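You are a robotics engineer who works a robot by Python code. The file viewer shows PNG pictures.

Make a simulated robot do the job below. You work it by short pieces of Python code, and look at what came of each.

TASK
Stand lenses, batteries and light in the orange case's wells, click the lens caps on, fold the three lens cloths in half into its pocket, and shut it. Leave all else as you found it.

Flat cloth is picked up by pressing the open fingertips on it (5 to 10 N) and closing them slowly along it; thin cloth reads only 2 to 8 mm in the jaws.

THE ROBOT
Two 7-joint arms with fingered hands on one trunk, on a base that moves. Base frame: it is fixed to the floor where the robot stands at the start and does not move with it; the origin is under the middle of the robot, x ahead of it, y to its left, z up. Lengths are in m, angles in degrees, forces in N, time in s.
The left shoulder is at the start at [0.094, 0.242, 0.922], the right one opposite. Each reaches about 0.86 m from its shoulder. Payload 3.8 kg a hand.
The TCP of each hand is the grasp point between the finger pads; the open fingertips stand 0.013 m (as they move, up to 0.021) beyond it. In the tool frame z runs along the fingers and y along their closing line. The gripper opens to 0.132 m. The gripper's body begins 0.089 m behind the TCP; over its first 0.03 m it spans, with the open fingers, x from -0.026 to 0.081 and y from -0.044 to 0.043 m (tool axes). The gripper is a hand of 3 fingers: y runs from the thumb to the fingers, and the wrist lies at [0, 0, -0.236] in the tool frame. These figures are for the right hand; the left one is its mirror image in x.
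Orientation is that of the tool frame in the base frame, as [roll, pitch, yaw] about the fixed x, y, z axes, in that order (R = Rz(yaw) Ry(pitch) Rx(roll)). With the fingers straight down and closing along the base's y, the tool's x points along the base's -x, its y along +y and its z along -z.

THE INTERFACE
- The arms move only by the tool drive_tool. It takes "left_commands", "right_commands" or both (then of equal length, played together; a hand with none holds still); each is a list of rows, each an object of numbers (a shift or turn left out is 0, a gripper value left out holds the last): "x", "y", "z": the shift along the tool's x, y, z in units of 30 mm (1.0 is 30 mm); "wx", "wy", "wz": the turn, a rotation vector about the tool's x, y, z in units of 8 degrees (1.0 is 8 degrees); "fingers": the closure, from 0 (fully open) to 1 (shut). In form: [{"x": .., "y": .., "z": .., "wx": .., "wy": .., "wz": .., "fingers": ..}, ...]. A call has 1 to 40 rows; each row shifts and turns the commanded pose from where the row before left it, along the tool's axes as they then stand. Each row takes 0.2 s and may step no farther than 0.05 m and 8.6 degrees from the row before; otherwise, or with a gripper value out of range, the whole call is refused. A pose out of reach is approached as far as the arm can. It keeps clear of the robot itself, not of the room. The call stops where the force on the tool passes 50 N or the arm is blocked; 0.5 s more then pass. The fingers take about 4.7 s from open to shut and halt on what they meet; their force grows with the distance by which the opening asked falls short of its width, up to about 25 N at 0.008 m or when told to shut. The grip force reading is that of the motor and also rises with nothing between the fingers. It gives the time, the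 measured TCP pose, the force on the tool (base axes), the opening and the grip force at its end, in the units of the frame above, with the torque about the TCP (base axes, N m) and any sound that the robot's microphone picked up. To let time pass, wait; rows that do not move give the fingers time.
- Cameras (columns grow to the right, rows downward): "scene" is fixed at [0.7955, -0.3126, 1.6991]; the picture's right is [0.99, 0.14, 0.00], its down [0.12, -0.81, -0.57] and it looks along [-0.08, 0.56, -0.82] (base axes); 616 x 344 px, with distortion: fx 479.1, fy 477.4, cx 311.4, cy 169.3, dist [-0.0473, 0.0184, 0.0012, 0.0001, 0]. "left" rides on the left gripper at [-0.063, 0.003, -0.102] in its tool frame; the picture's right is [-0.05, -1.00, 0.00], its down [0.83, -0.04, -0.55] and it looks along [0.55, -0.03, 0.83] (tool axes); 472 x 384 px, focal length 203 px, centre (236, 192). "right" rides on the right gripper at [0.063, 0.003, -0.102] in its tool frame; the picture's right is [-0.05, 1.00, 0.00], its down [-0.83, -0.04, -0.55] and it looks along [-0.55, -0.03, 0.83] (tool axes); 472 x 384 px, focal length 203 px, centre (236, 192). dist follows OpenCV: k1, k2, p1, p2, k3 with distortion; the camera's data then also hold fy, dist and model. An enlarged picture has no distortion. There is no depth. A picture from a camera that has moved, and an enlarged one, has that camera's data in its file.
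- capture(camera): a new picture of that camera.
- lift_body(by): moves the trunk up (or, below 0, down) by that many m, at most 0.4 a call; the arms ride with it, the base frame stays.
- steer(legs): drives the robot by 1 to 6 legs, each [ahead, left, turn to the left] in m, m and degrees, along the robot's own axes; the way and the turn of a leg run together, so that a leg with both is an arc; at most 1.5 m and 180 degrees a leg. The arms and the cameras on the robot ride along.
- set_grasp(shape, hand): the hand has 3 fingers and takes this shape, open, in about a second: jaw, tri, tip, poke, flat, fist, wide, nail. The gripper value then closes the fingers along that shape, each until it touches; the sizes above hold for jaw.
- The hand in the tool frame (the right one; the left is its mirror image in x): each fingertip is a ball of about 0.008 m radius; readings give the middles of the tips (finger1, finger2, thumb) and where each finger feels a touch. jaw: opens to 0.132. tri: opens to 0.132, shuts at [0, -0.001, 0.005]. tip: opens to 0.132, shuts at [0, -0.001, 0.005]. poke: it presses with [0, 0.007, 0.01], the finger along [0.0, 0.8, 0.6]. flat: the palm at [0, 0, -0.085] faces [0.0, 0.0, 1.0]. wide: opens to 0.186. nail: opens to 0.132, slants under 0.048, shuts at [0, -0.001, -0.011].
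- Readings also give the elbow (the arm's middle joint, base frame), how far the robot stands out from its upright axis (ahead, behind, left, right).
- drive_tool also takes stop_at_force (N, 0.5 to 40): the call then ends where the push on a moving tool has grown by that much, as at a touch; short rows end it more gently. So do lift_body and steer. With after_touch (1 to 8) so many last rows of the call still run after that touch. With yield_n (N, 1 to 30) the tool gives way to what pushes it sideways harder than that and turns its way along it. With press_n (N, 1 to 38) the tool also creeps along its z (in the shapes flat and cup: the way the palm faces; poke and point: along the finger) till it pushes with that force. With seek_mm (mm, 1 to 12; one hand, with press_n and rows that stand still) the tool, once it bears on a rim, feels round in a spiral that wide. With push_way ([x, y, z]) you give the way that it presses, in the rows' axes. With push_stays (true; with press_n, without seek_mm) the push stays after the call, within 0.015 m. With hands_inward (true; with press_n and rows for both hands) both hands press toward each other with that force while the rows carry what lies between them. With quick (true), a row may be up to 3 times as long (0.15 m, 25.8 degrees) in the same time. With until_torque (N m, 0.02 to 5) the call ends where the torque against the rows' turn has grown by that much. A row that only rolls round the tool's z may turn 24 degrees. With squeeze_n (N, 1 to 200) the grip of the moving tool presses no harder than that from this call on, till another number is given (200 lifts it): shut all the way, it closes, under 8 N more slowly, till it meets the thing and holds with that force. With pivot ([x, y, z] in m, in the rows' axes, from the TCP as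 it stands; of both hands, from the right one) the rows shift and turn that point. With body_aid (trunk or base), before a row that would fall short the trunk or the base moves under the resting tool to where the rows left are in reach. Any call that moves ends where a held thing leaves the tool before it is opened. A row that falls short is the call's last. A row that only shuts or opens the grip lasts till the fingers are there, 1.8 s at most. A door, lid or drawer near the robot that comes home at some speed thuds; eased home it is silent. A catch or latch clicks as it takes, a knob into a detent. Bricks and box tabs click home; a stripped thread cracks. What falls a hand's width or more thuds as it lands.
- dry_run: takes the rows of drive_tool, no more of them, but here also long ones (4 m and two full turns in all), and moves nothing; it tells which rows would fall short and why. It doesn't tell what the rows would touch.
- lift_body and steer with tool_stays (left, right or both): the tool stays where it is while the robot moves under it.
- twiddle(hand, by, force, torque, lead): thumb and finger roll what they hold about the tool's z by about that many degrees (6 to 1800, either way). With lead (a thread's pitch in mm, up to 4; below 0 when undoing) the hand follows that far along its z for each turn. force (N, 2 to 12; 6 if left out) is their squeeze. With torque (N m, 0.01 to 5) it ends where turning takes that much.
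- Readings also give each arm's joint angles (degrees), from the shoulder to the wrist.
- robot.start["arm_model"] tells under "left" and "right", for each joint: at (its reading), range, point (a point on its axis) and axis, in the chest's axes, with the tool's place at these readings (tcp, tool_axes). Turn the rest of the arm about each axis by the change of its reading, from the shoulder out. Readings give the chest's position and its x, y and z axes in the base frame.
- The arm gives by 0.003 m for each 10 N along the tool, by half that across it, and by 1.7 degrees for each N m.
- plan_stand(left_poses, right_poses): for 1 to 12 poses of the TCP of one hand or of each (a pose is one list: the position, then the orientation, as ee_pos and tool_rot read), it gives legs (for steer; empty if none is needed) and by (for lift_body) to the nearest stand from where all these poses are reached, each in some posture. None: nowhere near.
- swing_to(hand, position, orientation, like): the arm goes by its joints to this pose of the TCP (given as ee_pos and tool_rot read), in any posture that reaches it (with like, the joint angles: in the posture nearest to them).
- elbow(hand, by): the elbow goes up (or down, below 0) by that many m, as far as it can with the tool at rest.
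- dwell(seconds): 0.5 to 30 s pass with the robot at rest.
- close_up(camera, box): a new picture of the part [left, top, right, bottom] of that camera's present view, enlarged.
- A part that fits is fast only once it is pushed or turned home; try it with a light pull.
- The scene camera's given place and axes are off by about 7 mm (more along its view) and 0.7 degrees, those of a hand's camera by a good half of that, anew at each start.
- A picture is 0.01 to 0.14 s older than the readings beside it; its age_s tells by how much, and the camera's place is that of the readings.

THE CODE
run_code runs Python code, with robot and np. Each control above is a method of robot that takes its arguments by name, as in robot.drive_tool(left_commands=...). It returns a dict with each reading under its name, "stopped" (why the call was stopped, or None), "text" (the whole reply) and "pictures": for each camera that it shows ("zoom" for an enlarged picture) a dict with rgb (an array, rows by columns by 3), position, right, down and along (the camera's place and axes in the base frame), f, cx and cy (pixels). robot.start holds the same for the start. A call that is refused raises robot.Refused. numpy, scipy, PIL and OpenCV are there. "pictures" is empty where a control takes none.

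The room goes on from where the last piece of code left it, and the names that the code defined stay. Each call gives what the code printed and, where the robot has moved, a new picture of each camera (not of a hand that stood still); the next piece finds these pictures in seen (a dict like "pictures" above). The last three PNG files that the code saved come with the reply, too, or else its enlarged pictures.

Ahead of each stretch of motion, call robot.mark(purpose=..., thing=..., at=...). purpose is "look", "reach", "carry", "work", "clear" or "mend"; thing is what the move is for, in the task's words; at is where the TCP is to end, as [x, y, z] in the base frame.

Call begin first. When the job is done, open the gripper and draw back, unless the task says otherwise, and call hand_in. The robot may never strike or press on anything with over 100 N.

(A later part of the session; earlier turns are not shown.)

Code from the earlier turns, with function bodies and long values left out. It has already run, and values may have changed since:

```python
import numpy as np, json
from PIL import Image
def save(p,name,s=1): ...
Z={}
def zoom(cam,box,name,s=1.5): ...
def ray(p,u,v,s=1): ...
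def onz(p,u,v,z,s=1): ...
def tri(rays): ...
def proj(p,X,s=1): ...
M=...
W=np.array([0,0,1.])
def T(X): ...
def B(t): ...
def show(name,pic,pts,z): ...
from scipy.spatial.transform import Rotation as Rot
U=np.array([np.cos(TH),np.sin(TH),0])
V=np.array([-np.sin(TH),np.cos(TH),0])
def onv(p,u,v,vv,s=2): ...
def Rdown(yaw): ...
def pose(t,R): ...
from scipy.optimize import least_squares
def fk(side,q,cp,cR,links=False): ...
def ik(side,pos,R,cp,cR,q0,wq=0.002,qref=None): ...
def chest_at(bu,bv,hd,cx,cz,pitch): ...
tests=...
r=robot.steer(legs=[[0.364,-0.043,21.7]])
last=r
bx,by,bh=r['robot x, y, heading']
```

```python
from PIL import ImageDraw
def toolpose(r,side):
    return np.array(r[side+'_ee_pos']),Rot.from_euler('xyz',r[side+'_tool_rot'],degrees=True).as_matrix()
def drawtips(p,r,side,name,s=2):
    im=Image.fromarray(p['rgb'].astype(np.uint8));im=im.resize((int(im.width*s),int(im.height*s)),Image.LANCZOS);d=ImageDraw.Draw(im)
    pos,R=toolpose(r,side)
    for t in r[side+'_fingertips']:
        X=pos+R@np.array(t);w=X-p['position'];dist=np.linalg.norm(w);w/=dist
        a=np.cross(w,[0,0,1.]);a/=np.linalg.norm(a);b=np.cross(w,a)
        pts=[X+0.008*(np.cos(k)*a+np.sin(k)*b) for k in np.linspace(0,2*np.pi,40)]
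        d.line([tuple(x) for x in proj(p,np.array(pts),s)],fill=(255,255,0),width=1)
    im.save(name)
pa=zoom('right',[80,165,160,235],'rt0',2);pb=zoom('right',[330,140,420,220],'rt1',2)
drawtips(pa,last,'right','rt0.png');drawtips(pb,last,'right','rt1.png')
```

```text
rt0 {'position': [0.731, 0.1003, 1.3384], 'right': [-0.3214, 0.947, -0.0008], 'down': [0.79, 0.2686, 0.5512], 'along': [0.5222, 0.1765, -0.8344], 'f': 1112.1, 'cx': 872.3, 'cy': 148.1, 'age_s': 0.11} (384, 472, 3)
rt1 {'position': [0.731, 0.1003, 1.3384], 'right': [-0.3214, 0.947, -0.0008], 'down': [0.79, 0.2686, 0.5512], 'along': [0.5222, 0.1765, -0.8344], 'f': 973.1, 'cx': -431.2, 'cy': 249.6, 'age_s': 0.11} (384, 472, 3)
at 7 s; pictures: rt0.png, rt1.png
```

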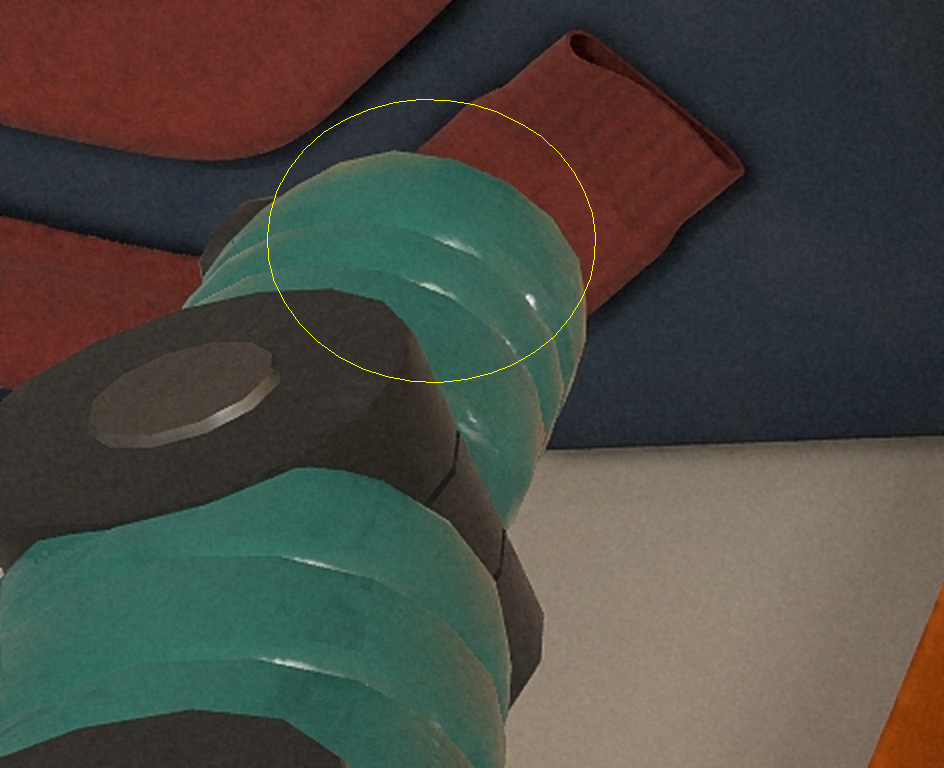

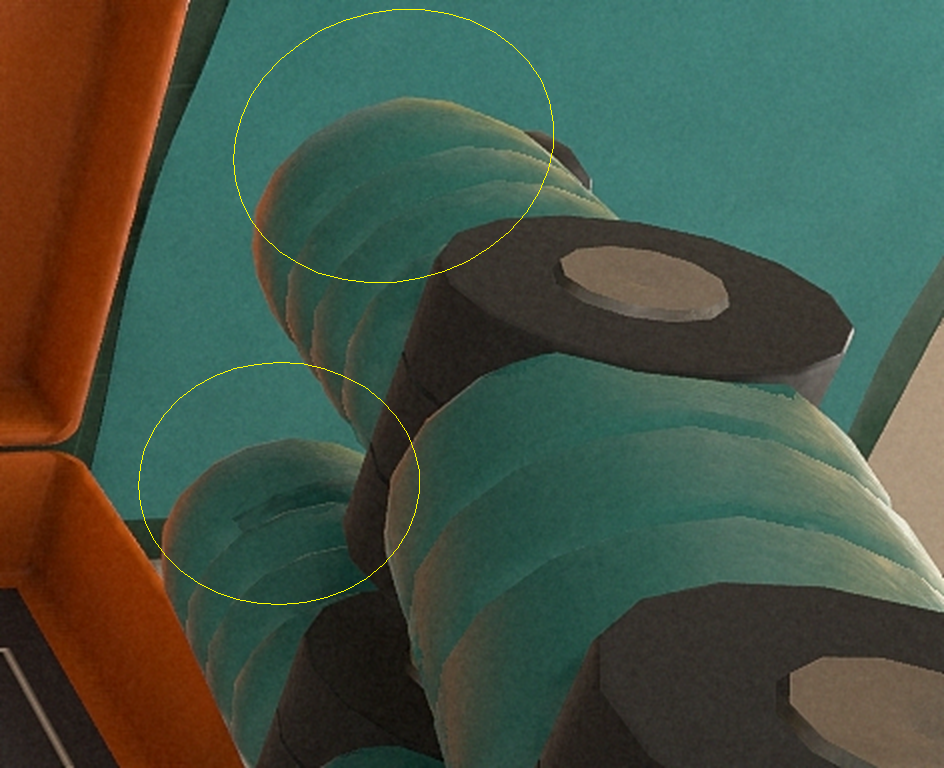

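```python
CAM={'s':'scene','z':'scene','r':'right','l':'left'}
OBS=[]  # (point, pic, u, v, scale, sigma px)
def add(pic,s,d,sig=1.5):
    for k,(u,v) in d.items(): OBS.append((k,pic,u,v,s,sig))
for k,v in M.items():
    for n,u,w in v:
        if k in('divider_far',): continue
        OBS.append((k,n,u,w,2,3 if 'bat' in k or 'hinge' in k else 1.5))
add('r3',2,dict(redcap=(485,305),whitecap=(336,338),bluecap=(235,404),bluelens=(590,479),whitelens=(441,490),redlens=(294,592),clothcorner_far=(690,429),clothcorner_near=(580,20),wellS=(567,633),lightwell_a=(468,646),lightwell_b=(482,678),lightwell_c=(383,703),lightwell_d=(369,673)))
add('r4',2,dict(wellS=(371,126),wellL=(397,198),wellM=(251,240),hinge_a=(395,274),hinge_b=(298,298),lid_light_c=(364,476)))
add('r5',2.5,dict(redcap=(808,257),whitecap=(471,210),bluecap=(215,321),bluelens=(909,743),whitelens=(604,682),redlens=(216,790),clothcorner_far=(1143,832)))
add('r6',2.5,dict(wellS=(795,474),wellL=(810,709),wellM=(474,723),lightwell_a=(561,428),lightwell_b=(579,543),lightwell_c=(334,554),lightwell_d=(308,440),hinge_a=(758,886),hinge_b=(538,895),
  w1a=(915,212),w1b=(920,298),w1c=(717,309),w1d=(706,224),w2a=(667,224),w2b=(678,310),w2c=(476,320),w2d=(460,234),w3a=(422,235),w3b=(438,321),w3c=(237,331),w3d=(216,246)))
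add('s2',2,dict(w1a=(307,166),w1b=(358,156),w1c=(401,271),w1d=(349,282),w2a=(359,306),w2b=(411,294),w2c=(457,418),w2d=(404,431),w3a=(415,456),w3b=(468,442),w3c=(517,576),w3d=(464,588)))
add('l1',2.5,dict(redcap=(472,490),whitecap=(680,549),bluecap=(901,497),whitelens=(859,157),clothcorner_near=(93,864)))
pos,R=toolpose(last,'right');ft=np.array(last['right_fingertips'])
FIX=[(pos+R@ft[2],'rt0',420,295,2,20),(pos+R@ft[0],'rt1',412,234,2,20),(pos+R@ft[1],'rt1',303,559,2,20)]
def camname(pic): return Z[pic].get('cam',CAM[pic[0]])
def adj(p,m,dv=None):
    Rc=np.stack([p['right'],p['down'],p['along']],1);q=dict(p)
    pos=np.array(p['position'])+Rc@m[:3];Rc=Rc@Rot.from_rotvec(m[3:]).as_matrix()
    if dv is not None: pos=pos+dv[:3];Rc=Rot.from_rotvec(dv[3:]).as_matrix()@Rc
    q['position']=pos;q['right'],q['down'],q['along']=Rc.T;return q
MOUNT={c:np.zeros(6) for c in ['scene','right','left']}
def vkey(pic): return (camname(pic),)+tuple(np.round(Z[pic]['position'],3))
def BA(vs=0.0015,vr=0.2,verbose=True,tight=()):
    global MOUNT,PB,DV
    names=sorted({o[0] for o in OBS});names=[n for n in names if len({vkey(o[1]) for o in OBS if o[0]==n})>1]
    obs=[o for o in OBS if o[0] in names]
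    views=sorted({vkey(o[1]) for o in obs if camname(o[1])!='scene'})
    X0=np.array([tri([ray(Z[o[1]],o[2],o[3],o[4]) for o in obs if o[0]==n])[0] for n in names])
    cams=['scene','right','left'];pics=sorted({o[1] for o in obs})
    tk={vkey(t) for t in tight}
    grp={pc:[o for o in obs if o[1]==pc] for pc in pics}
    def f(x):
        m={c:x[6*i:6*i+6] for i,c in enumerate(cams)};dv=x[18:18+6*len(views)].reshape(-1,6);X=x[18+6*len(views):].reshape(-1,3)
        e=[]
        for pc in pics:
            c=camname(pc);q=adj(Z[pc],m[c],None if c=='scene' else dv[views.index(vkey(pc))]);g=grp[pc]
            uv=proj(q,X[[names.index(o[0]) for o in g]],g[0][4])
            e.append(((uv-np.array([o[2:4] for o in g]))/np.array([o[5] for o in g])[:,None]).ravel())
        for Xf,pc,u,v,s,sg in FIX: e.append((proj(adj(Z[pc],m[camname(pc)]),Xf,s)[0]-[u,v])/sg)
        for c in cams:
            k=1 if c=='scene' else 0.55
            e.append(m[c]/np.array([0.005*k,0.005*k,0.008*k]+[np.radians(0.5*k)]*3))
        for vv,d in zip(views,dv): e.append(d/np.array([vs]*3+[np.radians(vr)]*3)*(4 if vv in tk else 1))
        return np.concatenate(e)
    r=least_squares(f,np.concatenate([np.zeros(18+6*len(views)),X0.ravel()]),x_scale=0.003,loss='soft_l1',f_scale=2)
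    x=r.x;MOUNT={c:x[6*i:6*i+6] for i,c in enumerate(cams)};DV=dict(zip(views,x[18:18+6*len(views)].reshape(-1,6)))
    PB=dict(zip(names,x[18+6*len(views):].reshape(-1,3)))
    if verbose:
        print('rms',np.sqrt(np.mean(r.fun**2)))
        for c in cams: print(c,MOUNT[c][:3]*1000,np.degrees(MOUNT[c][3:]))
        for k,d in DV.items(): print(k,np.round(d[:3]*1000,1),np.round(np.degrees(d[3:]),2))
        for n in names: print(n,T(PB[n]))
BA()
```

```text
rms 0.4262638227836222
scene [-3.4992 -0.0218  6.0767] [-0.3957  0.0091  0.494 ]
right [-0.7166 -4.1605  2.0411] [-0.1167  0.1201 -0.1514]
left [-1.5554  1.6412  0.522 ] [-0.0945 -0.046  -0.0432]
('left', np.float64(0.615), np.float64(0.367), np.float64(1.357)) [-0.6  0.2  0.2] [0.01 0.06 0.01]
('right', np.float64(0.368), np.float64(-0.069), np.float64(1.338)) [ 0.3 -0.1  0. ] [-0.05 -0.05 -0.02]
('right', np.float64(0.368), np.float64(-0.068), np.float64(1.139)) [-0.2 -0.2  0.2] [ 0.03 -0.02  0.05]
('right', np.float64(0.731), np.float64(0.1), np.float64(1.338)) [ 0.8  0.  -0.3] [ 0.08 -0.03 -0.02]
bat1_topc [ 0.6141 -0.1584  0.8155]
bat2_topc [ 0.6198 -0.1974  0.8145]
bat3_topc [ 0.6131 -0.2532  0.8144]
bluecap [ 0.7077 -0.3568  0.7944]
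bluelens [ 0.7995 -0.2011  0.8339]
clothcorner_far [ 0.833  -0.1421  0.7851]
clothcorner_near [ 0.5805 -0.1345  0.7855]
grid [ 0.6481 -0.2303  0.7837]
hinge_a [ 1.0484 -0.2653  0.8224]
hinge_b [ 1.0494 -0.3257  0.8205]
lid_light_c [ 1.1012 -0.3198  0.9058]
lightwell_a [ 0.9218 -0.301   0.8069]
lightwell_b [ 0.9529 -0.3017  0.806 ]
lightwell_c [ 0.9524 -0.3645  0.8059]
lightwell_d [ 0.9217 -0.3638  0.8061]
redcap [ 0.7025 -0.2184  0.7944]
redlens [ 0.7998 -0.3644  0.8457]
w1a [ 0.8731 -0.21    0.8067]
w1b [ 0.8939 -0.2104  0.8058]
w1c [ 0.8935 -0.259   0.8069]
w1d [ 0.8728 -0.2589  0.8081]
w2a [ 0.873  -0.2682  0.8066]
w2b [ 0.8936 -0.2684  0.8065]
w2c [ 0.8932 -0.317   0.8067]
w2d [ 0.8726 -0.3169  0.8069]
w3a [ 0.873  -0.3262  0.8057]
w3b [ 0.8934 -0.3262  0.8064]
w3c [ 0.8932 -0.375   0.8061]
w3d [ 0.8726 -0.3747  0.8071]
wellL [ 1.0039 -0.2478  0.806 ]
wellM [ 1.0039 -0.338   0.8058]
wellS [ 0.9369 -0.2448  0.8063]
whitecap [ 0.69   -0.2933  0.7946]
whitelens [ 0.7841 -0.2734  0.8241]
at 7 s; pictures: none, as the robot has not moved
```

```python
def C(pic):
    c=camname(pic);return adj(Z[pic],MOUNT[c],DV.get(vkey(pic)))
def tz(pic,u,v,z,s): return T(onz(C(pic),u,v,z,s))
def circ(pic,pts,z,s):
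    X=np.array([tz(pic,u,v,z,s)[:2] for u,v in pts])
    A=np.c_[2*X,np.ones(len(X))];c=np.linalg.lstsq(A,(X**2).sum(1),rcond=None)[0]
    return c[:2],2*np.sqrt(c[2]+c[0]**2+c[1]**2)
def height(pic,u,v,t,s):
    o,d=ray(C(pic),u,v,s);X=B([t[0],t[1],0]);k=((X-o)[:2]@d[:2])/(d[:2]@d[:2]);return (o+k*d)[2]
print('wellS',circ('r6',[(705,468),(790,390),(885,478),(800,558)],0.806,2.5))
print('wellL',circ('r6',[(691,703),(803,606),(928,714),(816,812)],0.806,2.5))
print('wellM',circ('r6',[(369,712),(460,634),(577,733),(487,813)],0.806,2.5))
print('floor',height('r6',572,515,T(PB['lightwell_b']),2.5),height('r6',352,525,T(PB['lightwell_c']),2.5),height('s2',1,1,[0,0],2) if 0 else '',height('s2',584,357,T(PB['lightwell_b']),2))
print('redcap',circ('r5',[(678,245),(800,95),(936,265),(815,412)],0.794,2.5))
print('whitecap',circ('r5',[(379,198),(462,96),(566,222),(483,321)],0.794,2.5))
print('bluecap',circ('r5',[(102,292),(192,184),(331,345),(240,449)],0.794,2.5))
for z in (0.003,0.005):
  print('redlens',circ('r5',[(84,762),(190,657),(345,815),(243,923)],0.8457+z,2.5),circ('r0',[(254,705),(327,664),(399,705),(327,749)],0.8457+z,2))
  print('whitelens',circ('r5',[(516,672),(600,586),(691,690),(610,777)],0.8241+z,2.5),circ('r0',[(470,580),(520,545),(574,577),(524,615)],0.8241+z,2))
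  print('bluelens',circ('r5',[(802,738),(905,627),(1015,745),(912,857)],0.8339+z,2.5),circ('r0',[(655,577),(720,537),(792,577),(726,621)],0.8339+z,2))
# case rim
print('rim inner foam line',tz('r6',175,200,0.806,2.5),tz('r6',340,856,0.806,2.5),tz('r6',984,834,0.806,2.5))
for z in (0.819,0.822):
  print('rim',tz('r6',167,183,z,2.5),tz('r6',940,146,z,2.5),tz('r6',128,185,z,2.5),tz('r6',966,143,z,2.5), tz('s2',428,612,z,2),tz('s2',258,140,z,2))
# light and batteries
pairs={'light_a':[('s9',434,438,2),('r0',333,372,2),('r3',297,306,2)],'light_d':[('s9',329,465,2),('r0',304,315,2),('r3',277,265,2)],
'light_b':[('r0',179,424,2),('r3',183,348,2),('l1',864,721,2.5)],'light_c':[('r0',148,373,2),('r3',161,305,2),('l1',816,806,2.5)]}
for k,v in pairs.items():
    X,e=tri([ray(C(n),u,w,s) for n,u,w,s in v]);print(k,T(X),np.round(e,4))
zoom('right',[130,0,260,45],'r7',2.5)
zoom('scene',[242,236,292,310],'s10',2)
```

```text
wellS (array([ 0.9374, -0.2449]), np.float64(0.04485343659444034))
wellL (array([ 1.0046, -0.248 ]), np.float64(0.06270365926387297))
wellM (array([ 1.0042, -0.3381]), np.float64(0.05487448066410858))
floor 0.792616168306528 0.7885639128086211  0.7887059417974083
redcap (array([ 0.7029, -0.2186]), np.float64(0.05916338435275515))
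whitecap (array([ 0.6902, -0.2932]), np.float64(0.04157838446619736))
bluecap (array([ 0.7077, -0.3563]), np.float64(0.05151522360892612))
redlens (array([ 0.8001, -0.3637]), np.float64(0.059228319212745836)) (array([ 0.7967, -0.3632]), np.float64(0.05974588745309363))
whitelens (array([ 0.784 , -0.2729]), np.float64(0.04149225214571474)) (array([ 0.781 , -0.2732]), np.float64(0.04322794305172297))
bluelens (array([ 0.7996, -0.201 ]), np.float64(0.050571446496220696)) (array([ 0.7973, -0.2017]), np.float64(0.05301719769344711))
redlens (array([ 0.7997, -0.3629]), np.float64(0.0589842856957896)) (array([ 0.7933, -0.3621]), np.float64(0.05932826467362619))
whitelens (array([ 0.7837, -0.2726]), np.float64(0.041328578285871435)) (array([ 0.778 , -0.2727]), np.float64(0.04294699008618033))
bluelens (array([ 0.7992, -0.2009]), np.float64(0.050368026173232563)) (array([ 0.7941, -0.2017]), np.float64(0.05266128644717667))
rim inner foam line [ 0.8617 -0.3819  0.806 ] [ 1.0433 -0.3826  0.806 ] [ 1.0452 -0.2039  0.806 ]
rim [ 0.8542 -0.3778  0.819 ] [ 0.8548 -0.2026  0.819 ] [ 0.8542 -0.3867  0.819 ] [ 0.8544 -0.1968  0.819 ] [ 0.8546 -0.382   0.819 ] [ 0.8557 -0.2004  0.819 ]
rim [ 0.8534 -0.3766  0.822 ] [ 0.854  -0.2025  0.822 ] [ 0.8534 -0.3855  0.822 ] [ 0.8536 -0.1967  0.822 ] [ 0.8538 -0.3827  0.822 ] [ 0.8549 -0.2017  0.822 ]
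light_a [ 0.6461 -0.2989  0.8219] [0.0002 0.0002 0.0001]
light_d [ 0.6197 -0.2986  0.8205] [0.0005 0.0014 0.0018]
light_b [ 0.6458 -0.358   0.8231] [0.0007 0.0007 0.0002]
light_c [ 0.6191 -0.3575  0.8221] [0.0003 0.0006 0.0004]
r7 {'position': [0.731, 0.1003, 1.3384], 'right': [-0.3214, 0.947, -0.0008], 'down': [0.79, 0.2686, 0.5512], 'along': [0.5222, 0.1765, -0.8344], 'f': 736.0, 'cx': 384.9, 'cy': 697.1, 'age_s': 0.11} (384, 472, 3)
s10 {'position': [0.7955, -0.3126, 1.6991], 'right': [0.99, 0.1413, 0.0], 'down': [0.1162, -0.8144, -0.5686], 'along': [-0.0803, 0.5629, -0.8226], 'f': 2221.4, 'cx': 514.5, 'cy': -310.6, 'age_s': 0.108} (346, 616, 3)
at 7 s; pictures: r7.png, s10.png
```

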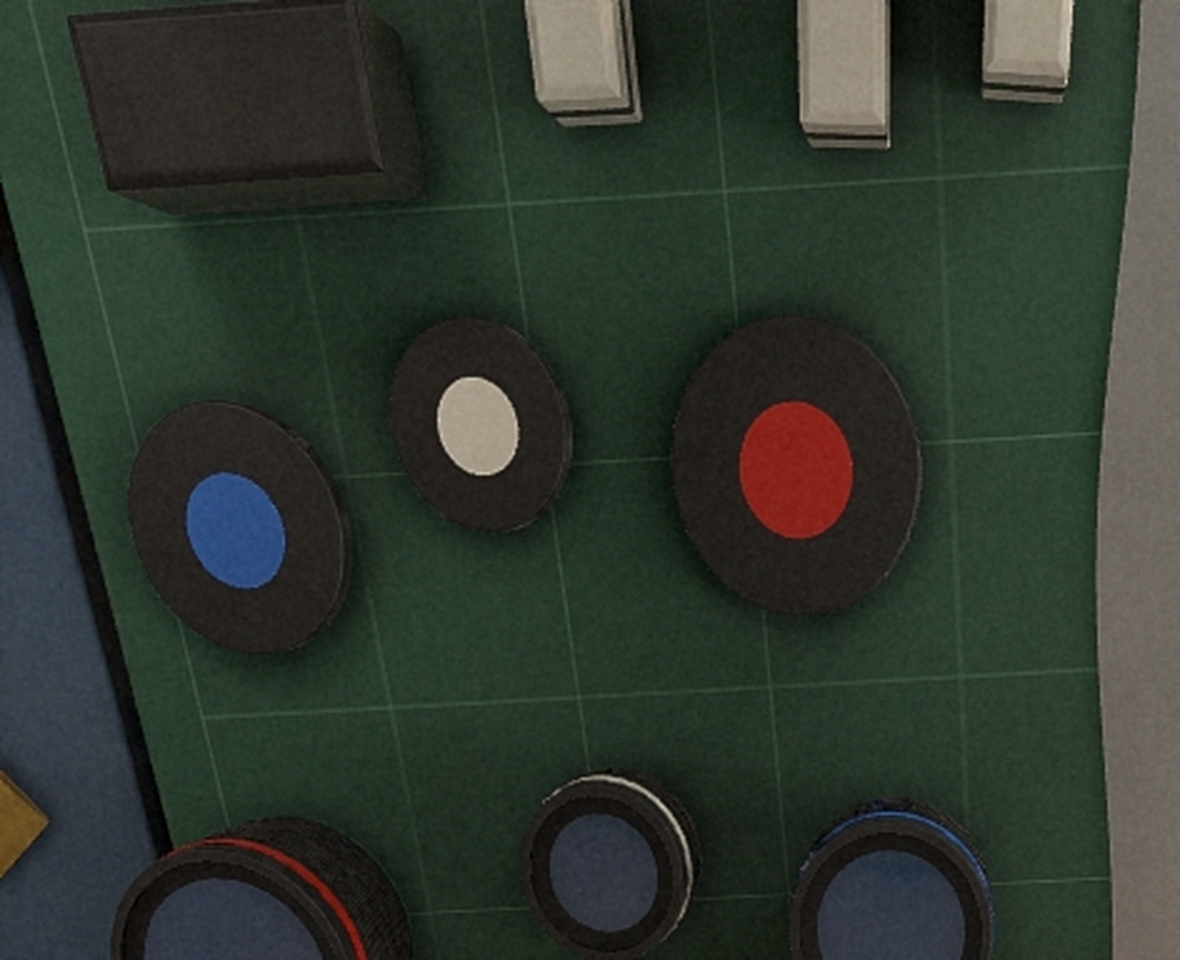

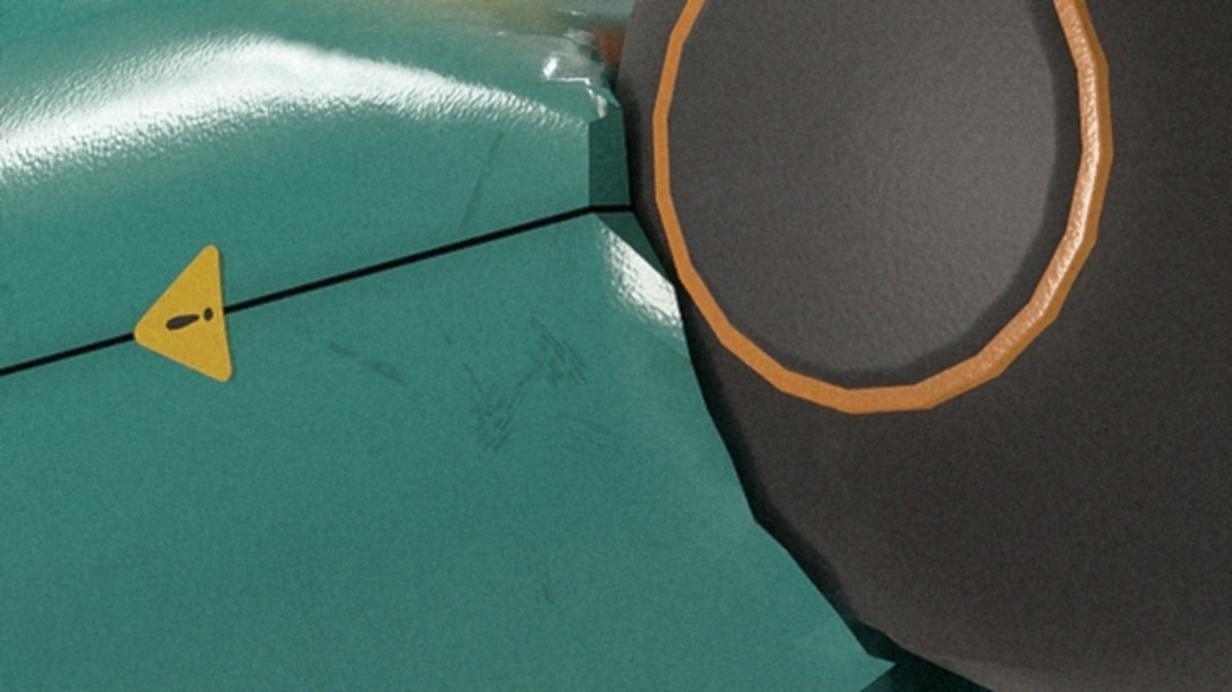

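```python
from scipy.spatial.transform import Slerp
def fo(w): return float(np.clip(1-w/0.132,0,1))
def cur(side): 
    p,R=toolpose(last,side);return T(p),R
def dense(side,wps,blend=0.03):
    p0,R0=toolpose(last,side)
    Ps=[p0];Rs=[R0]
    for w in wps:
        Ps.append(B(w[0]) if w[0] is not None else Ps[-1]);Rs.append(w[1] if len(w)>1 and w[1] is not None else Rs[-1])
    n=len(Ps)-1
    L=[max(np.linalg.norm(Ps[i+1]-Ps[i]),np.degrees(np.linalg.norm(Rot.from_matrix(Rs[i].T@Rs[i+1]).as_rotvec()))*0.04/7.5,1e-5) for i in range(n)]
    sl=Slerp(np.arange(n+1),Rot.from_matrix(np.array(Rs)))
    def at(s):
        i=min(int(s),n-1);return Ps[i]+(Ps[i+1]-Ps[i])*(s-i)
    pts=[];ss=[]
    for i in range(n):
        a=0 if i==0 else min(blend/L[i],0.5);b=0 if i==n-1 else min(blend/L[i],0.5)
        for s in np.linspace(i+a,i+1-b,40): pts.append(at(s));ss.append(s)
        if i<n-1:
            a2=min(blend/L[i+1],0.5);A=at(i+1-b);Bp=Ps[i+1];Cp=at(i+1+a2)
            for k in np.linspace(0,1,20)[1:-1]:
                pts.append((1-k)**2*A+2*k*(1-k)*Bp+k*k*Cp);ss.append((1-k)**2*(i+1-b)+2*k*(1-k)*(i+1)+k*k*(i+1+a2))
    return np.array(pts),np.clip(ss,0,n),sl
def timed(pts,ss,sl,v,v0,v1,acc,nrows=None):
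    Rr=sl(ss);dl=np.maximum(np.linalg.norm(np.diff(pts,axis=0),axis=1),np.degrees((Rr[:-1].inv()*Rr[1:]).magnitude())*max(v,0.02)/7.5)+1e-9
    s=np.r_[0,np.cumsum(dl)]
    g=np.linspace(0,s[-1],400)
    vel=np.minimum(v,np.minimum(np.sqrt(v0**2+2*acc*g),np.sqrt(v1**2+2*acc*(s[-1]-g))))
    t=np.r_[0,np.cumsum(np.diff(g)/(0.5*(vel[1:]+vel[:-1])))]
    n=nrows or max(1,int(np.ceil(t[-1]-1e-6)))
    sk=np.interp(np.linspace(0,t[-1],n+1),t,g)
    Pk=np.stack([np.interp(sk,s,pts[:,i]) for i in range(3)],1);Sk=np.interp(sk,s,ss)
    return Pk,sl(np.clip(Sk,0,ss[-1])).as_matrix(),Sk
def torows(Pk,Rk,Sk,wps):
    rows=[]
    for i in range(len(Pk)-1):
        d=Rk[i].T@(Pk[i+1]-Pk[i])/0.03;w=np.degrees(Rot.from_matrix(Rk[i].T@Rk[i+1]).as_rotvec())/8
        row=dict(zip(['x','y','z','wx','wy','wz'],[round(float(a),5) for a in np.r_[d,w]]))
        seg=wps[min(int(Sk[i]+1e-9),len(wps)-1)]
        if len(seg)>2 and seg[2] is not None: row['fingers']=seg[2]
        rows.append(row)
    return rows
def plan(side,wps,v=0.04,v0=0.004,v1=0.003,acc=0.012,blend=0.03,nrows=None):
    d=dense(side,wps,blend);k=timed(*d,v,v0,v1,acc,nrows);return torows(*k,wps),k
def rep(r,sides=('right',)):
    for s in sides:
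        p,R=toolpose(r,s);Rt=np.array([U,V,W])@R
        print(s,'t',r['t'],'T',T(p),'yaw',round(np.degrees(np.arctan2(-Rt[0,1],Rt[1,1])),1),'z',np.round(Rt[:,2],3),'F',np.round(T(np.array(r[s+'_contact_force'])),1),'w',r[s+'_gripper_width'],'g',r[s+'_grasp_force'],'q',r[s+'_joint angles'])
    keys=[k for k in r if k not in robot.start and k!='pictures']
    print('  stopped:',r['stopped'],{k:r[k] for k in keys})
def drive(side,rows,**kw):
    global last
    r=robot.drive_tool(**{side+'_commands':rows},**kw);last=r;rep(r,(side,));return r
def go(side,wps,v=0.04,v0=0.004,v1=0.003,acc=0.012,blend=0.03,hold=0,**kw):
    rows,_=plan(side,wps,v,v0,v1,acc,blend);rows+= [{'x':0.0}]*hold
    return drive(side,rows,**kw)
def dry(side,wps,**kw):
    rows,_=plan(side,wps,**kw);r=robot.dry_run(**{side+'_commands':rows});print(len(rows),r['text'])
def mark(purpose,thing,t): robot.mark(purpose=purpose,thing=thing,at=[round(float(x),4) for x in B(t)])
R0=Rdown(0)
dry('right',[([0.7995,-0.2021,0.875],R0,fo(0.062))])
dry('right',[([0.7995,-0.2021,0.83],R0,fo(0.062)),([0.7995,-0.2021,0.89],),([1.004,-0.338,0.89],),([1.004,-0.338,0.835],)])
```

```text
12 every row is in reach
right fingertips at the last pose, as now bent (base frame): [[0.779, 0.173, 0.87], [0.801, 0.182, 0.87], [0.845, 0.039, 0.871]]
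21 every row is in reach
right fingertips at the last pose, as now bent (base frame): [[1.019, 0.123, 0.829], [1.041, 0.132, 0.829], [1.086, -0.011, 0.83]]
at 7 s; pictures: scene
```

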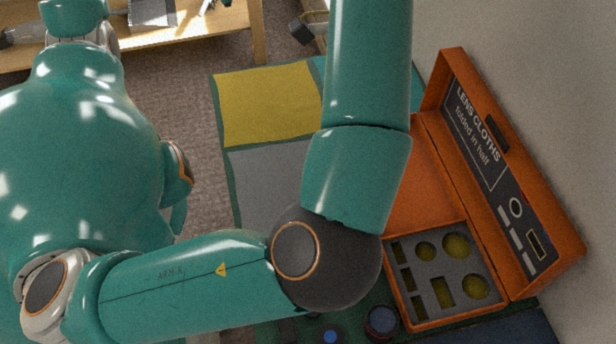

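```python
mark('reach','blue lens',[0.7995,-0.2021,0.83])
r=go('right',[([0.7995,-0.2021,0.872],R0,fo(0.062))],v=0.035)
print(r['text'])
```

```text
right t 9.5 T [ 0.7993 -0.2022  0.872 ] yaw -0.0 z [-0.003  0.002 -1.   ] F [ 0.1 -0.2  0.3] w 0.0612 g 0.1 q [106.6, 52.8, -87.6, 107.8, 93.1, -75.9, -12.8]
  stopped: None {"right joints allow a turn about the tool's z of": [180.0, -160.0]}
t: 9.5
left_ee_pos: [0.5584, 0.339, 1.255]
left_tool_rot: [-179.8, 0.2, -158.4]
left_contact_force: [0.0, -0.2, -0.2]
left_wrist_torque: [0.03, -0.01, 0.0]
left_gripper_width: 0.132
left_grasp_force: 0.1
left_shape: jaw
left_fingertips: [[-0.0126, 0.0735, 0.0058], [0.0113, 0.0743, 0.0051], [0.0005, -0.0752, 0.0035]]
left_joint angles: [18.7, 144.9, 41.3, 100.7, -27.6, 102.5, -44.3]
left_elbow: [0.2919, 0.4429, 1.4]
right_ee_pos: [0.8172, 0.1091, 0.872]
right_tool_rot: [179.9, -0.2, -158.2]
right_contact_force: [0.2, -0.1, 0.3]
right_wrist_torque: [0.01, 0.03, 0.0]
right_gripper_width: 0.0612
right_grasp_force: 0.1
right_shape: jaw
right_fingertips: [[0.0131, 0.0374, 0.0054], [-0.0124, 0.0384, 0.0047], [0.0007, -0.04, 0.0044]]
right_joint angles: [106.6, 52.8, -87.6, 107.8, 93.1, -75.9, -12.8]
right_elbow: [0.834, -0.181, 1.1799]
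right joints allow a turn about the tool's z of: [180.0, -160.0]
trunk travel left (down, up): [-0.432, 0.05]
robot x, y, heading: [0.3692, 0.0278, 21.9]
stands out: [0.49, 0.28, 0.49, 0.44]
chest position: [0.3829, 0.0339, 1.1359]
chest axes: [[0.8785, 0.3528, -0.3221], [-0.3726, 0.928, 0.0], [0.2989, 0.12, 0.9467]]
at 9 s; pictures: scene, right
```

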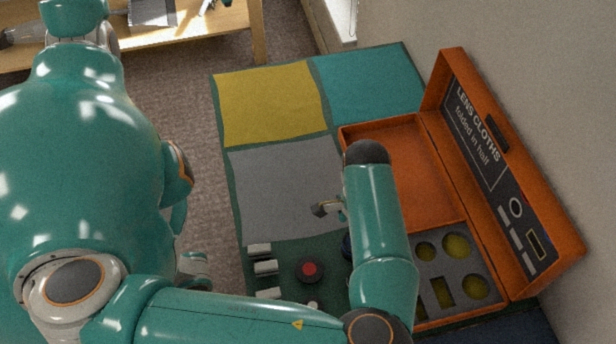

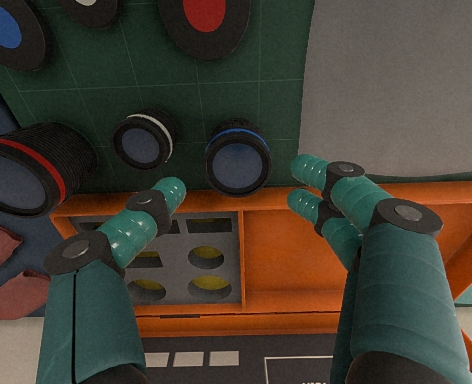

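```python
def ring(t,d,z=None):
    z=t[2] if z is None else z
    return np.array([B([t[0]+d/2*np.cos(k),t[1]+d/2*np.sin(k),z]) for k in np.linspace(0,2*np.pi,72)])
def rect(t,du,dv,z,ang=0):
    c,s=np.cos(np.radians(ang)),np.sin(np.radians(ang))
    return np.array([B([t[0]+a*du/2*c-b*dv/2*s,t[1]+a*du/2*s+b*dv/2*c,z]) for a,b in [(-1,-1),(1,-1),(1,1),(-1,1),(-1,-1)]])
def overlay(name,shapes,s=2.5,tips=None,gamma=0.75,out=None):
    p=C(name);a=(255*(Z[name]['rgb']/255.)**gamma).astype(np.uint8)
    im=Image.fromarray(a);im=im.resize((int(im.width*s),int(im.height*s)),Image.LANCZOS);d=ImageDraw.Draw(im)
    for sh in shapes: d.line([tuple(x) for x in proj(p,sh,s)],fill=(0,255,255),width=1)
    if tips:
        pos,R=toolpose(last,tips)
        for t in last[tips+'_fingertips']:
            X=pos+R@np.array(t);w=X-p['position'];w/=np.linalg.norm(w)
            a=np.cross(w,[0,0,1.]);a/=np.linalg.norm(a);b=np.cross(w,a)
            d.line([tuple(x) for x in proj(p,np.array([X+0.008*(np.cos(k)*a+np.sin(k)*b) for k in np.linspace(0,2*np.pi,40)]),s)],fill=(255,255,0),width=1)
    im.save((out or name)+'.png')
def zq(cam,box,name):
    p=robot.close_up(camera=cam,box=box)['pictures']['zoom'];p['cam']=cam;Z[name]=p;return p
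LENS={'blue':([0.7996,-0.2011,0.835],0.051),'white':([0.784,-0.2731,0.825],0.041),'red':([0.800,-0.364,0.847],0.059)}
WELL={'white':([0.9372,-0.2448,0.806],0.045),'red':([1.0043,-0.248,0.806],0.063),'blue':([1.0042,-0.338,0.806],0.055)}
BW=[[0.8832,-0.2346],[0.8831,-0.2926],[0.8830,-0.3506]];LW=[0.9372,-0.3328]
def wells(): return [ring(*w) for w in WELL.values()]+[rect(b,0.0205,0.0487,0.806) for b in BW]+[rect(LW,0.031,0.063,0.806)]
zq('right',[105,85,345,250],'ra');overlay('ra',[ring(*l) for l in LENS.values()]+wells(),tips='right')
zq('right',[120,205,260,320],'rb');overlay('rb',wells())
```

```text
at 9 s; pictures: ra.png, rb.png
```

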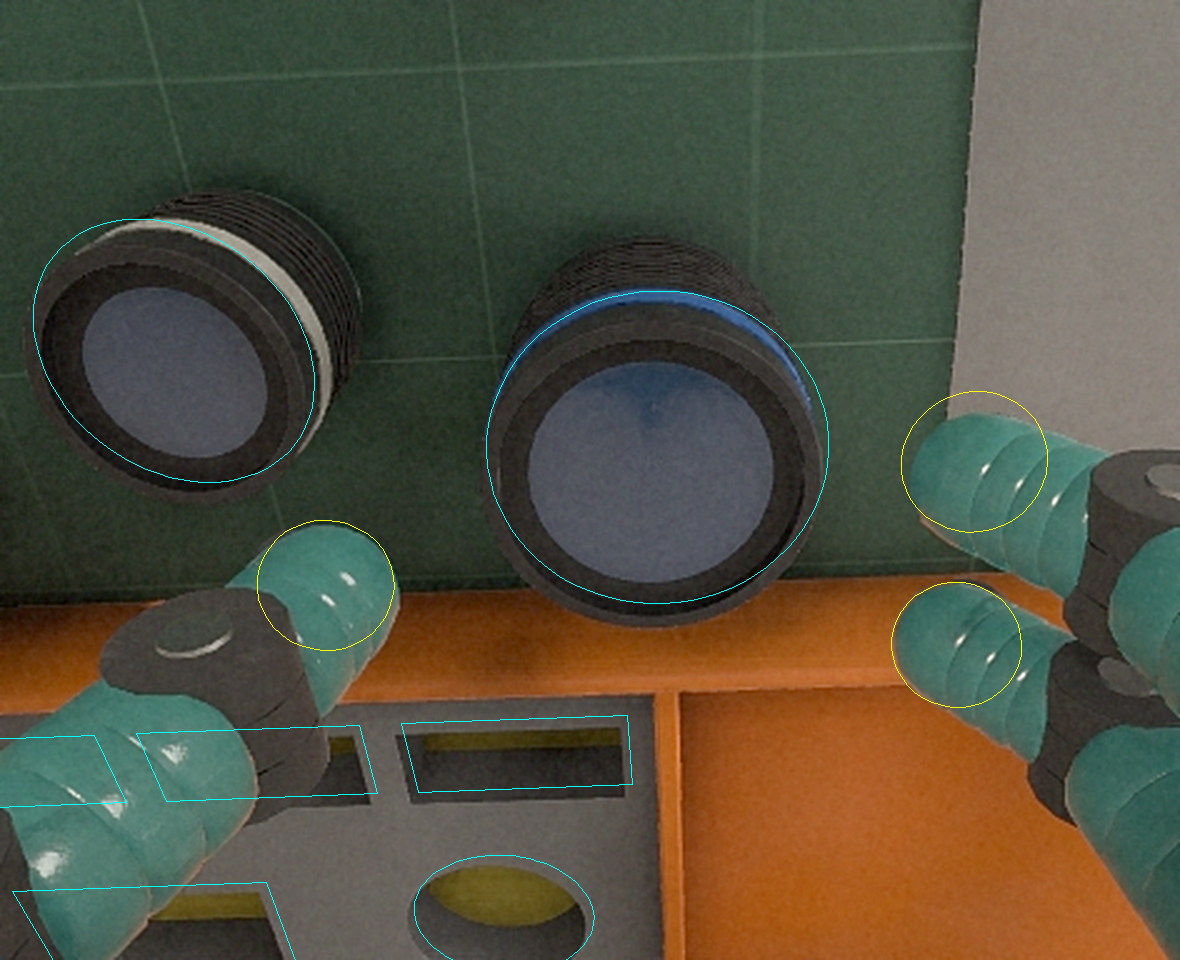

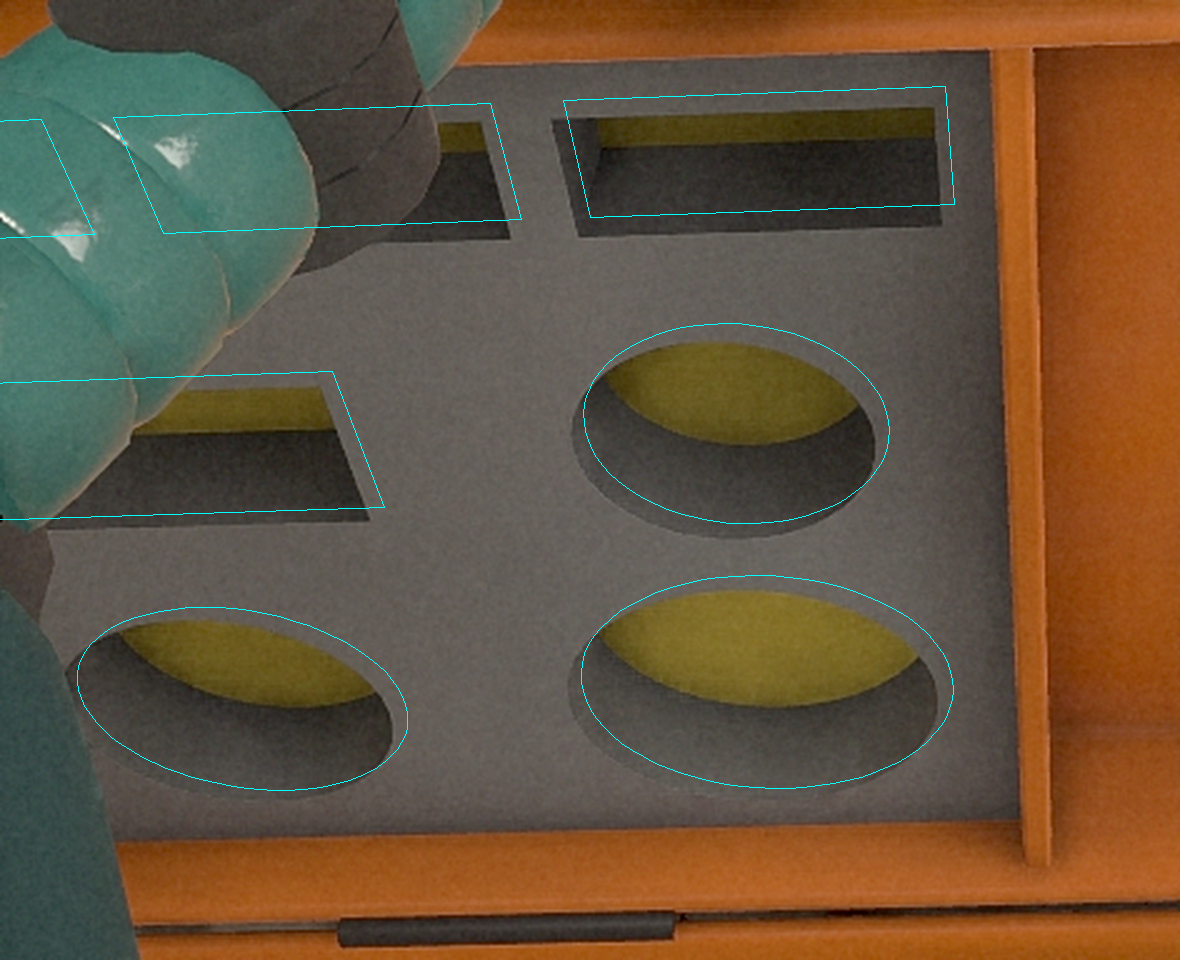

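```python
add('ra',2.5,dict(bluelens=(651,472),whitelens=(175,372),clothcorner_far=(945,436)) if 0 else dict(bluelens=(651,472),whitelens=(175,372),g1=(464,68),g2=(758,54),g3=(497,356)),2)
add('rb',2.5,dict(w1a=(934,107),w1b=(941,226),w1c=(579,237),w1d=(552,120),w2a=(481,122),w2b=(511,238),lightwell_a=(321,387),lightwell_b=(370,520),hinge_a=(675,925),hinge_b=(338,934)),2)
add('r5',2.5,dict(g1=(780,486),g2=(982,476),g3=(799,706)),2)
def cc(pic,pts,z,s):  # pixel of the circle's centre
    c,d=circ(pic,pts,z,s);print(pic,c,round(d,4));return tuple(proj(C(pic),B([c[0],c[1],z]),s)[0])
add('rb',2.5,dict(wellS=cc('rb',[(572,428),(712,341),(877,448),(737,539)],0.806,2.5),wellL=cc('rb',[(568,686),(740,589),(937,700),(765,798)],0.806,2.5),wellM=cc('rb',[(66,682),(195,619),(394,735),(270,799)],0.806,2.5)),2.5)
pos,R=toolpose(last,'right');ft=np.array(last['right_fingertips'])
FIX+=[(pos+R@ft[2],'ra',330,589,2.5,7),(pos+R@ft[0],'ra',978,478,2.5,7),(pos+R@ft[1],'ra',958,645,2.5,7)]
BA(vs=0.002,vr=0.25,tight=['ra'])
```

```text
rb [ 0.9408 -0.247 ] 0.0453
rb [ 1.0076 -0.2509] 0.0628
rb [ 1.0072 -0.341 ] 0.0549
rms 0.4699490931208676
scene [-3.8647  0.8661  3.7263] [-0.3732  0.1604  0.5417]
right [-1.2638 -4.571   1.8925] [-0.0853  0.2294 -0.2685]
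left [-1.1859  1.0316 -0.3551] [-0.0105 -0.0597  0.0085]
('left', np.float64(0.615), np.float64(0.367), np.float64(1.357)) [-0.6  0.4  0.4] [ 0.03  0.02 -0.03]
('right', np.float64(0.368), np.float64(-0.069), np.float64(1.338)) [ 0.6 -0.   0.2] [-0.04 -0.17 -0.3 ]
('right', np.float64(0.368), np.float64(-0.068), np.float64(1.139)) [ 0.2 -0.2 -0.1] [ 0.06 -0.14 -0.23]
('right', np.float64(0.731), np.float64(0.1), np.float64(1.338)) [ 2.1 -0.1  0.2] [ 0.12 -0.2  -0.33]
('right', np.float64(0.758), np.float64(0.088), np.float64(0.975)) [-0.1 -0.  -0. ] [-0.01  0.02  0.06]
bat1_topc [ 0.6157 -0.1592  0.8144]
bat2_topc [ 0.6213 -0.1983  0.8134]
bat3_topc [ 0.6145 -0.2542  0.8134]
bluecap [ 0.7092 -0.3584  0.7934]
bluelens [ 0.8014 -0.2024  0.8333]
clothcorner_far [ 0.8354 -0.1433  0.7844]
clothcorner_near [ 0.5821 -0.1352  0.7844]
g1 [ 0.7509 -0.2326  0.7736]
g2 [ 0.7504 -0.1821  0.7823]
g3 [ 0.8001 -0.2322  0.782 ]
grid [ 0.6497 -0.2314  0.7826]
hinge_a [ 1.0517 -0.2677  0.8209]
hinge_b [ 1.0513 -0.3281  0.821 ]
lid_light_c [ 1.1035 -0.3221  0.9062]
lightwell_a [ 0.9239 -0.303   0.8065]
lightwell_b [ 0.955  -0.3037  0.8058]
lightwell_c [ 0.9544 -0.3666  0.8056]
lightwell_d [ 0.9237 -0.3659  0.8057]
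redcap [ 0.7043 -0.2195  0.7935]
redlens [ 0.8013 -0.3661  0.8451]
w1a [ 0.8753 -0.2117  0.8062]
w1b [ 0.8959 -0.212   0.8064]
w1c [ 0.8956 -0.2607  0.8065]
w1d [ 0.8751 -0.2605  0.8065]
w2a [ 0.8751 -0.2698  0.8062]
w2b [ 0.8957 -0.27    0.8061]
w2c [ 0.8952 -0.3188  0.8063]
w2d [ 0.8746 -0.3187  0.8064]
w3a [ 0.8749 -0.328   0.8052]
w3b [ 0.8953 -0.3281  0.806 ]
w3c [ 0.895  -0.377   0.8057]
w3d [ 0.8744 -0.3766  0.8065]
wellL [ 1.0062 -0.2499  0.8061]
wellM [ 1.0061 -0.3401  0.8059]
wellS [ 0.9392 -0.2465  0.8063]
whitecap [ 0.6915 -0.2946  0.7936]
whitelens [ 0.7859 -0.2748  0.8234]
at 9 s; pictures: none, as the robot has not moved
```

```python
def CL(pic): return adj(Z[pic],MOUNT[camname(pic)])
def C(pic):
    c=camname(pic);return adj(Z[pic],MOUNT[c],None)
print(tz('ra',651,472,0.8335,2.5),tz('ra',175,372,0.8235,2.5))
b=tz('ra',651,472,0.8335,2.5)
go('right',[([b[0],b[1]-0.0005,0.829],R0)],v=0.012,v1=0.003)
r=drive('right',[{'fingers':fo(0.040)}],squeeze_n=12)
print(r['text'])
```

```text
[ 0.8013 -0.2024  0.8335] [ 0.7859 -0.2749  0.8235]
right t 10.9 T [ 0.8014 -0.2036  0.8291] yaw -0.1 z [ 0.005 -0.002 -1.   ] F [0.  0.  0.1] w 0.0612 g 0.1 q [103.7, 50.9, -90.8, 106.5, 88.6, -72.0, -12.0]
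  stopped: None {"right joints allow a turn about the tool's z of": [180.0, -160.0]}
right t 12.4 T [ 0.8019 -0.2032  0.829 ] yaw -0.0 z [ 0.005 -0.002 -1.   ] F [ 0.1 -0.   0.1] w 0.0446 g 11.9 q [103.7, 50.9, -90.8, 106.4, 88.6, -72.0, -12.0]
  stopped: None {'left_mean force': [-0.09, -0.28, 0.03], 'right_mean force': [0.1, 0.01, 0.13], 'right_touch': [[0.0088, 0.0257, 0.0046], [-0.0093, 0.0266, 0.0054], [-0.0002, -0.024, 0.0045]], "right joints allow a turn about the tool's z of": [180.0, -160.0]}
t: 12.4
left_ee_pos: [0.5584, 0.339, 1.2549]
left_tool_rot: [-179.8, 0.2, -158.4]
left_contact_force: [-0.1, -0.2, 0.0]
left_mean force: [-0.09, -0.28, 0.03]
left_wrist_torque: [0.05, -0.01, 0.0]
left_gripper_width: 0.132
left_grasp_force: 0.2
left_shape: jaw
left_fingertips: [[-0.0126, 0.0735, 0.0058], [0.0113, 0.0743, 0.0051], [0.0005, -0.0752, 0.0035]]
left_joint angles: [19.0, 144.9, 41.4, 100.5, -27.5, 102.7, -44.2]
left_elbow: [0.293, 0.443, 1.399]
right_ee_pos: [0.82, 0.1091, 0.829]
right_tool_rot: [-179.9, 0.3, -158.2]
right_contact_force: [0.1, 0.0, 0.1]
right_mean force: [0.1, 0.01, 0.13]
right_wrist_torque: [-0.04, 0.01, 0.0]
right_gripper_width: 0.0446
right_grasp_force: 11.9
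right_shape: jaw
right_fingertips: [[0.0122, 0.0297, 0.0054], [-0.0119, 0.0308, 0.0051], [0.0001, -0.0314, 0.0046]]
right_touch: [[0.0088, 0.0257, 0.0046], [-0.0093, 0.0266, 0.0054], [-0.0002, -0.024, 0.0045]]
right_joint angles: [103.7, 50.9, -90.8, 106.4, 88.6, -72.0, -12.0]
right_elbow: [0.8371, -0.1749, 1.1579]
right joints allow a turn about the tool's z of: [180.0, -160.0]
trunk travel left (down, up): [-0.432, 0.05]
robot x, y, heading: [0.3692, 0.0278, 21.9]
stands out: [0.5, 0.28, 0.49, 0.43]
chest position: [0.3833, 0.0343, 1.1345]
chest axes: [[0.8775, 0.3524, -0.3253], [-0.3726, 0.928, 0.0], [0.3019, 0.1212, 0.9456]]
at 12 s; pictures: scene, right
```

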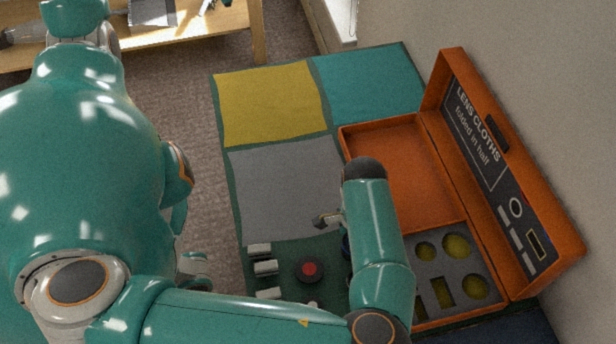

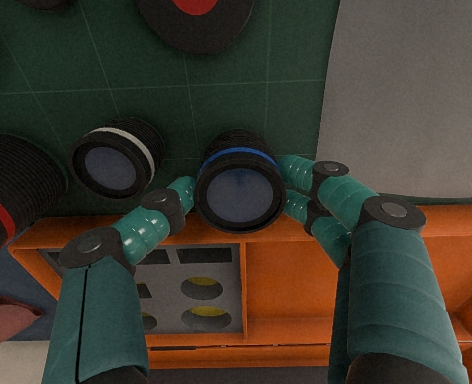

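```python
zq('right',[165,120,325,250],'rc')
pos,R=toolpose(last,'right')
overlay('rc',[ring([b[0],b[1],0.835],0.051),ring([b[0],b[1],0.783],0.051)],tips='right')
zq('right',[60,100,200,215],'rd');overlay('rd',[ring([0.7859,-0.2749,0.825],0.041)])
```

```text
at 12 s; pictures: rc.png, rd.png
```

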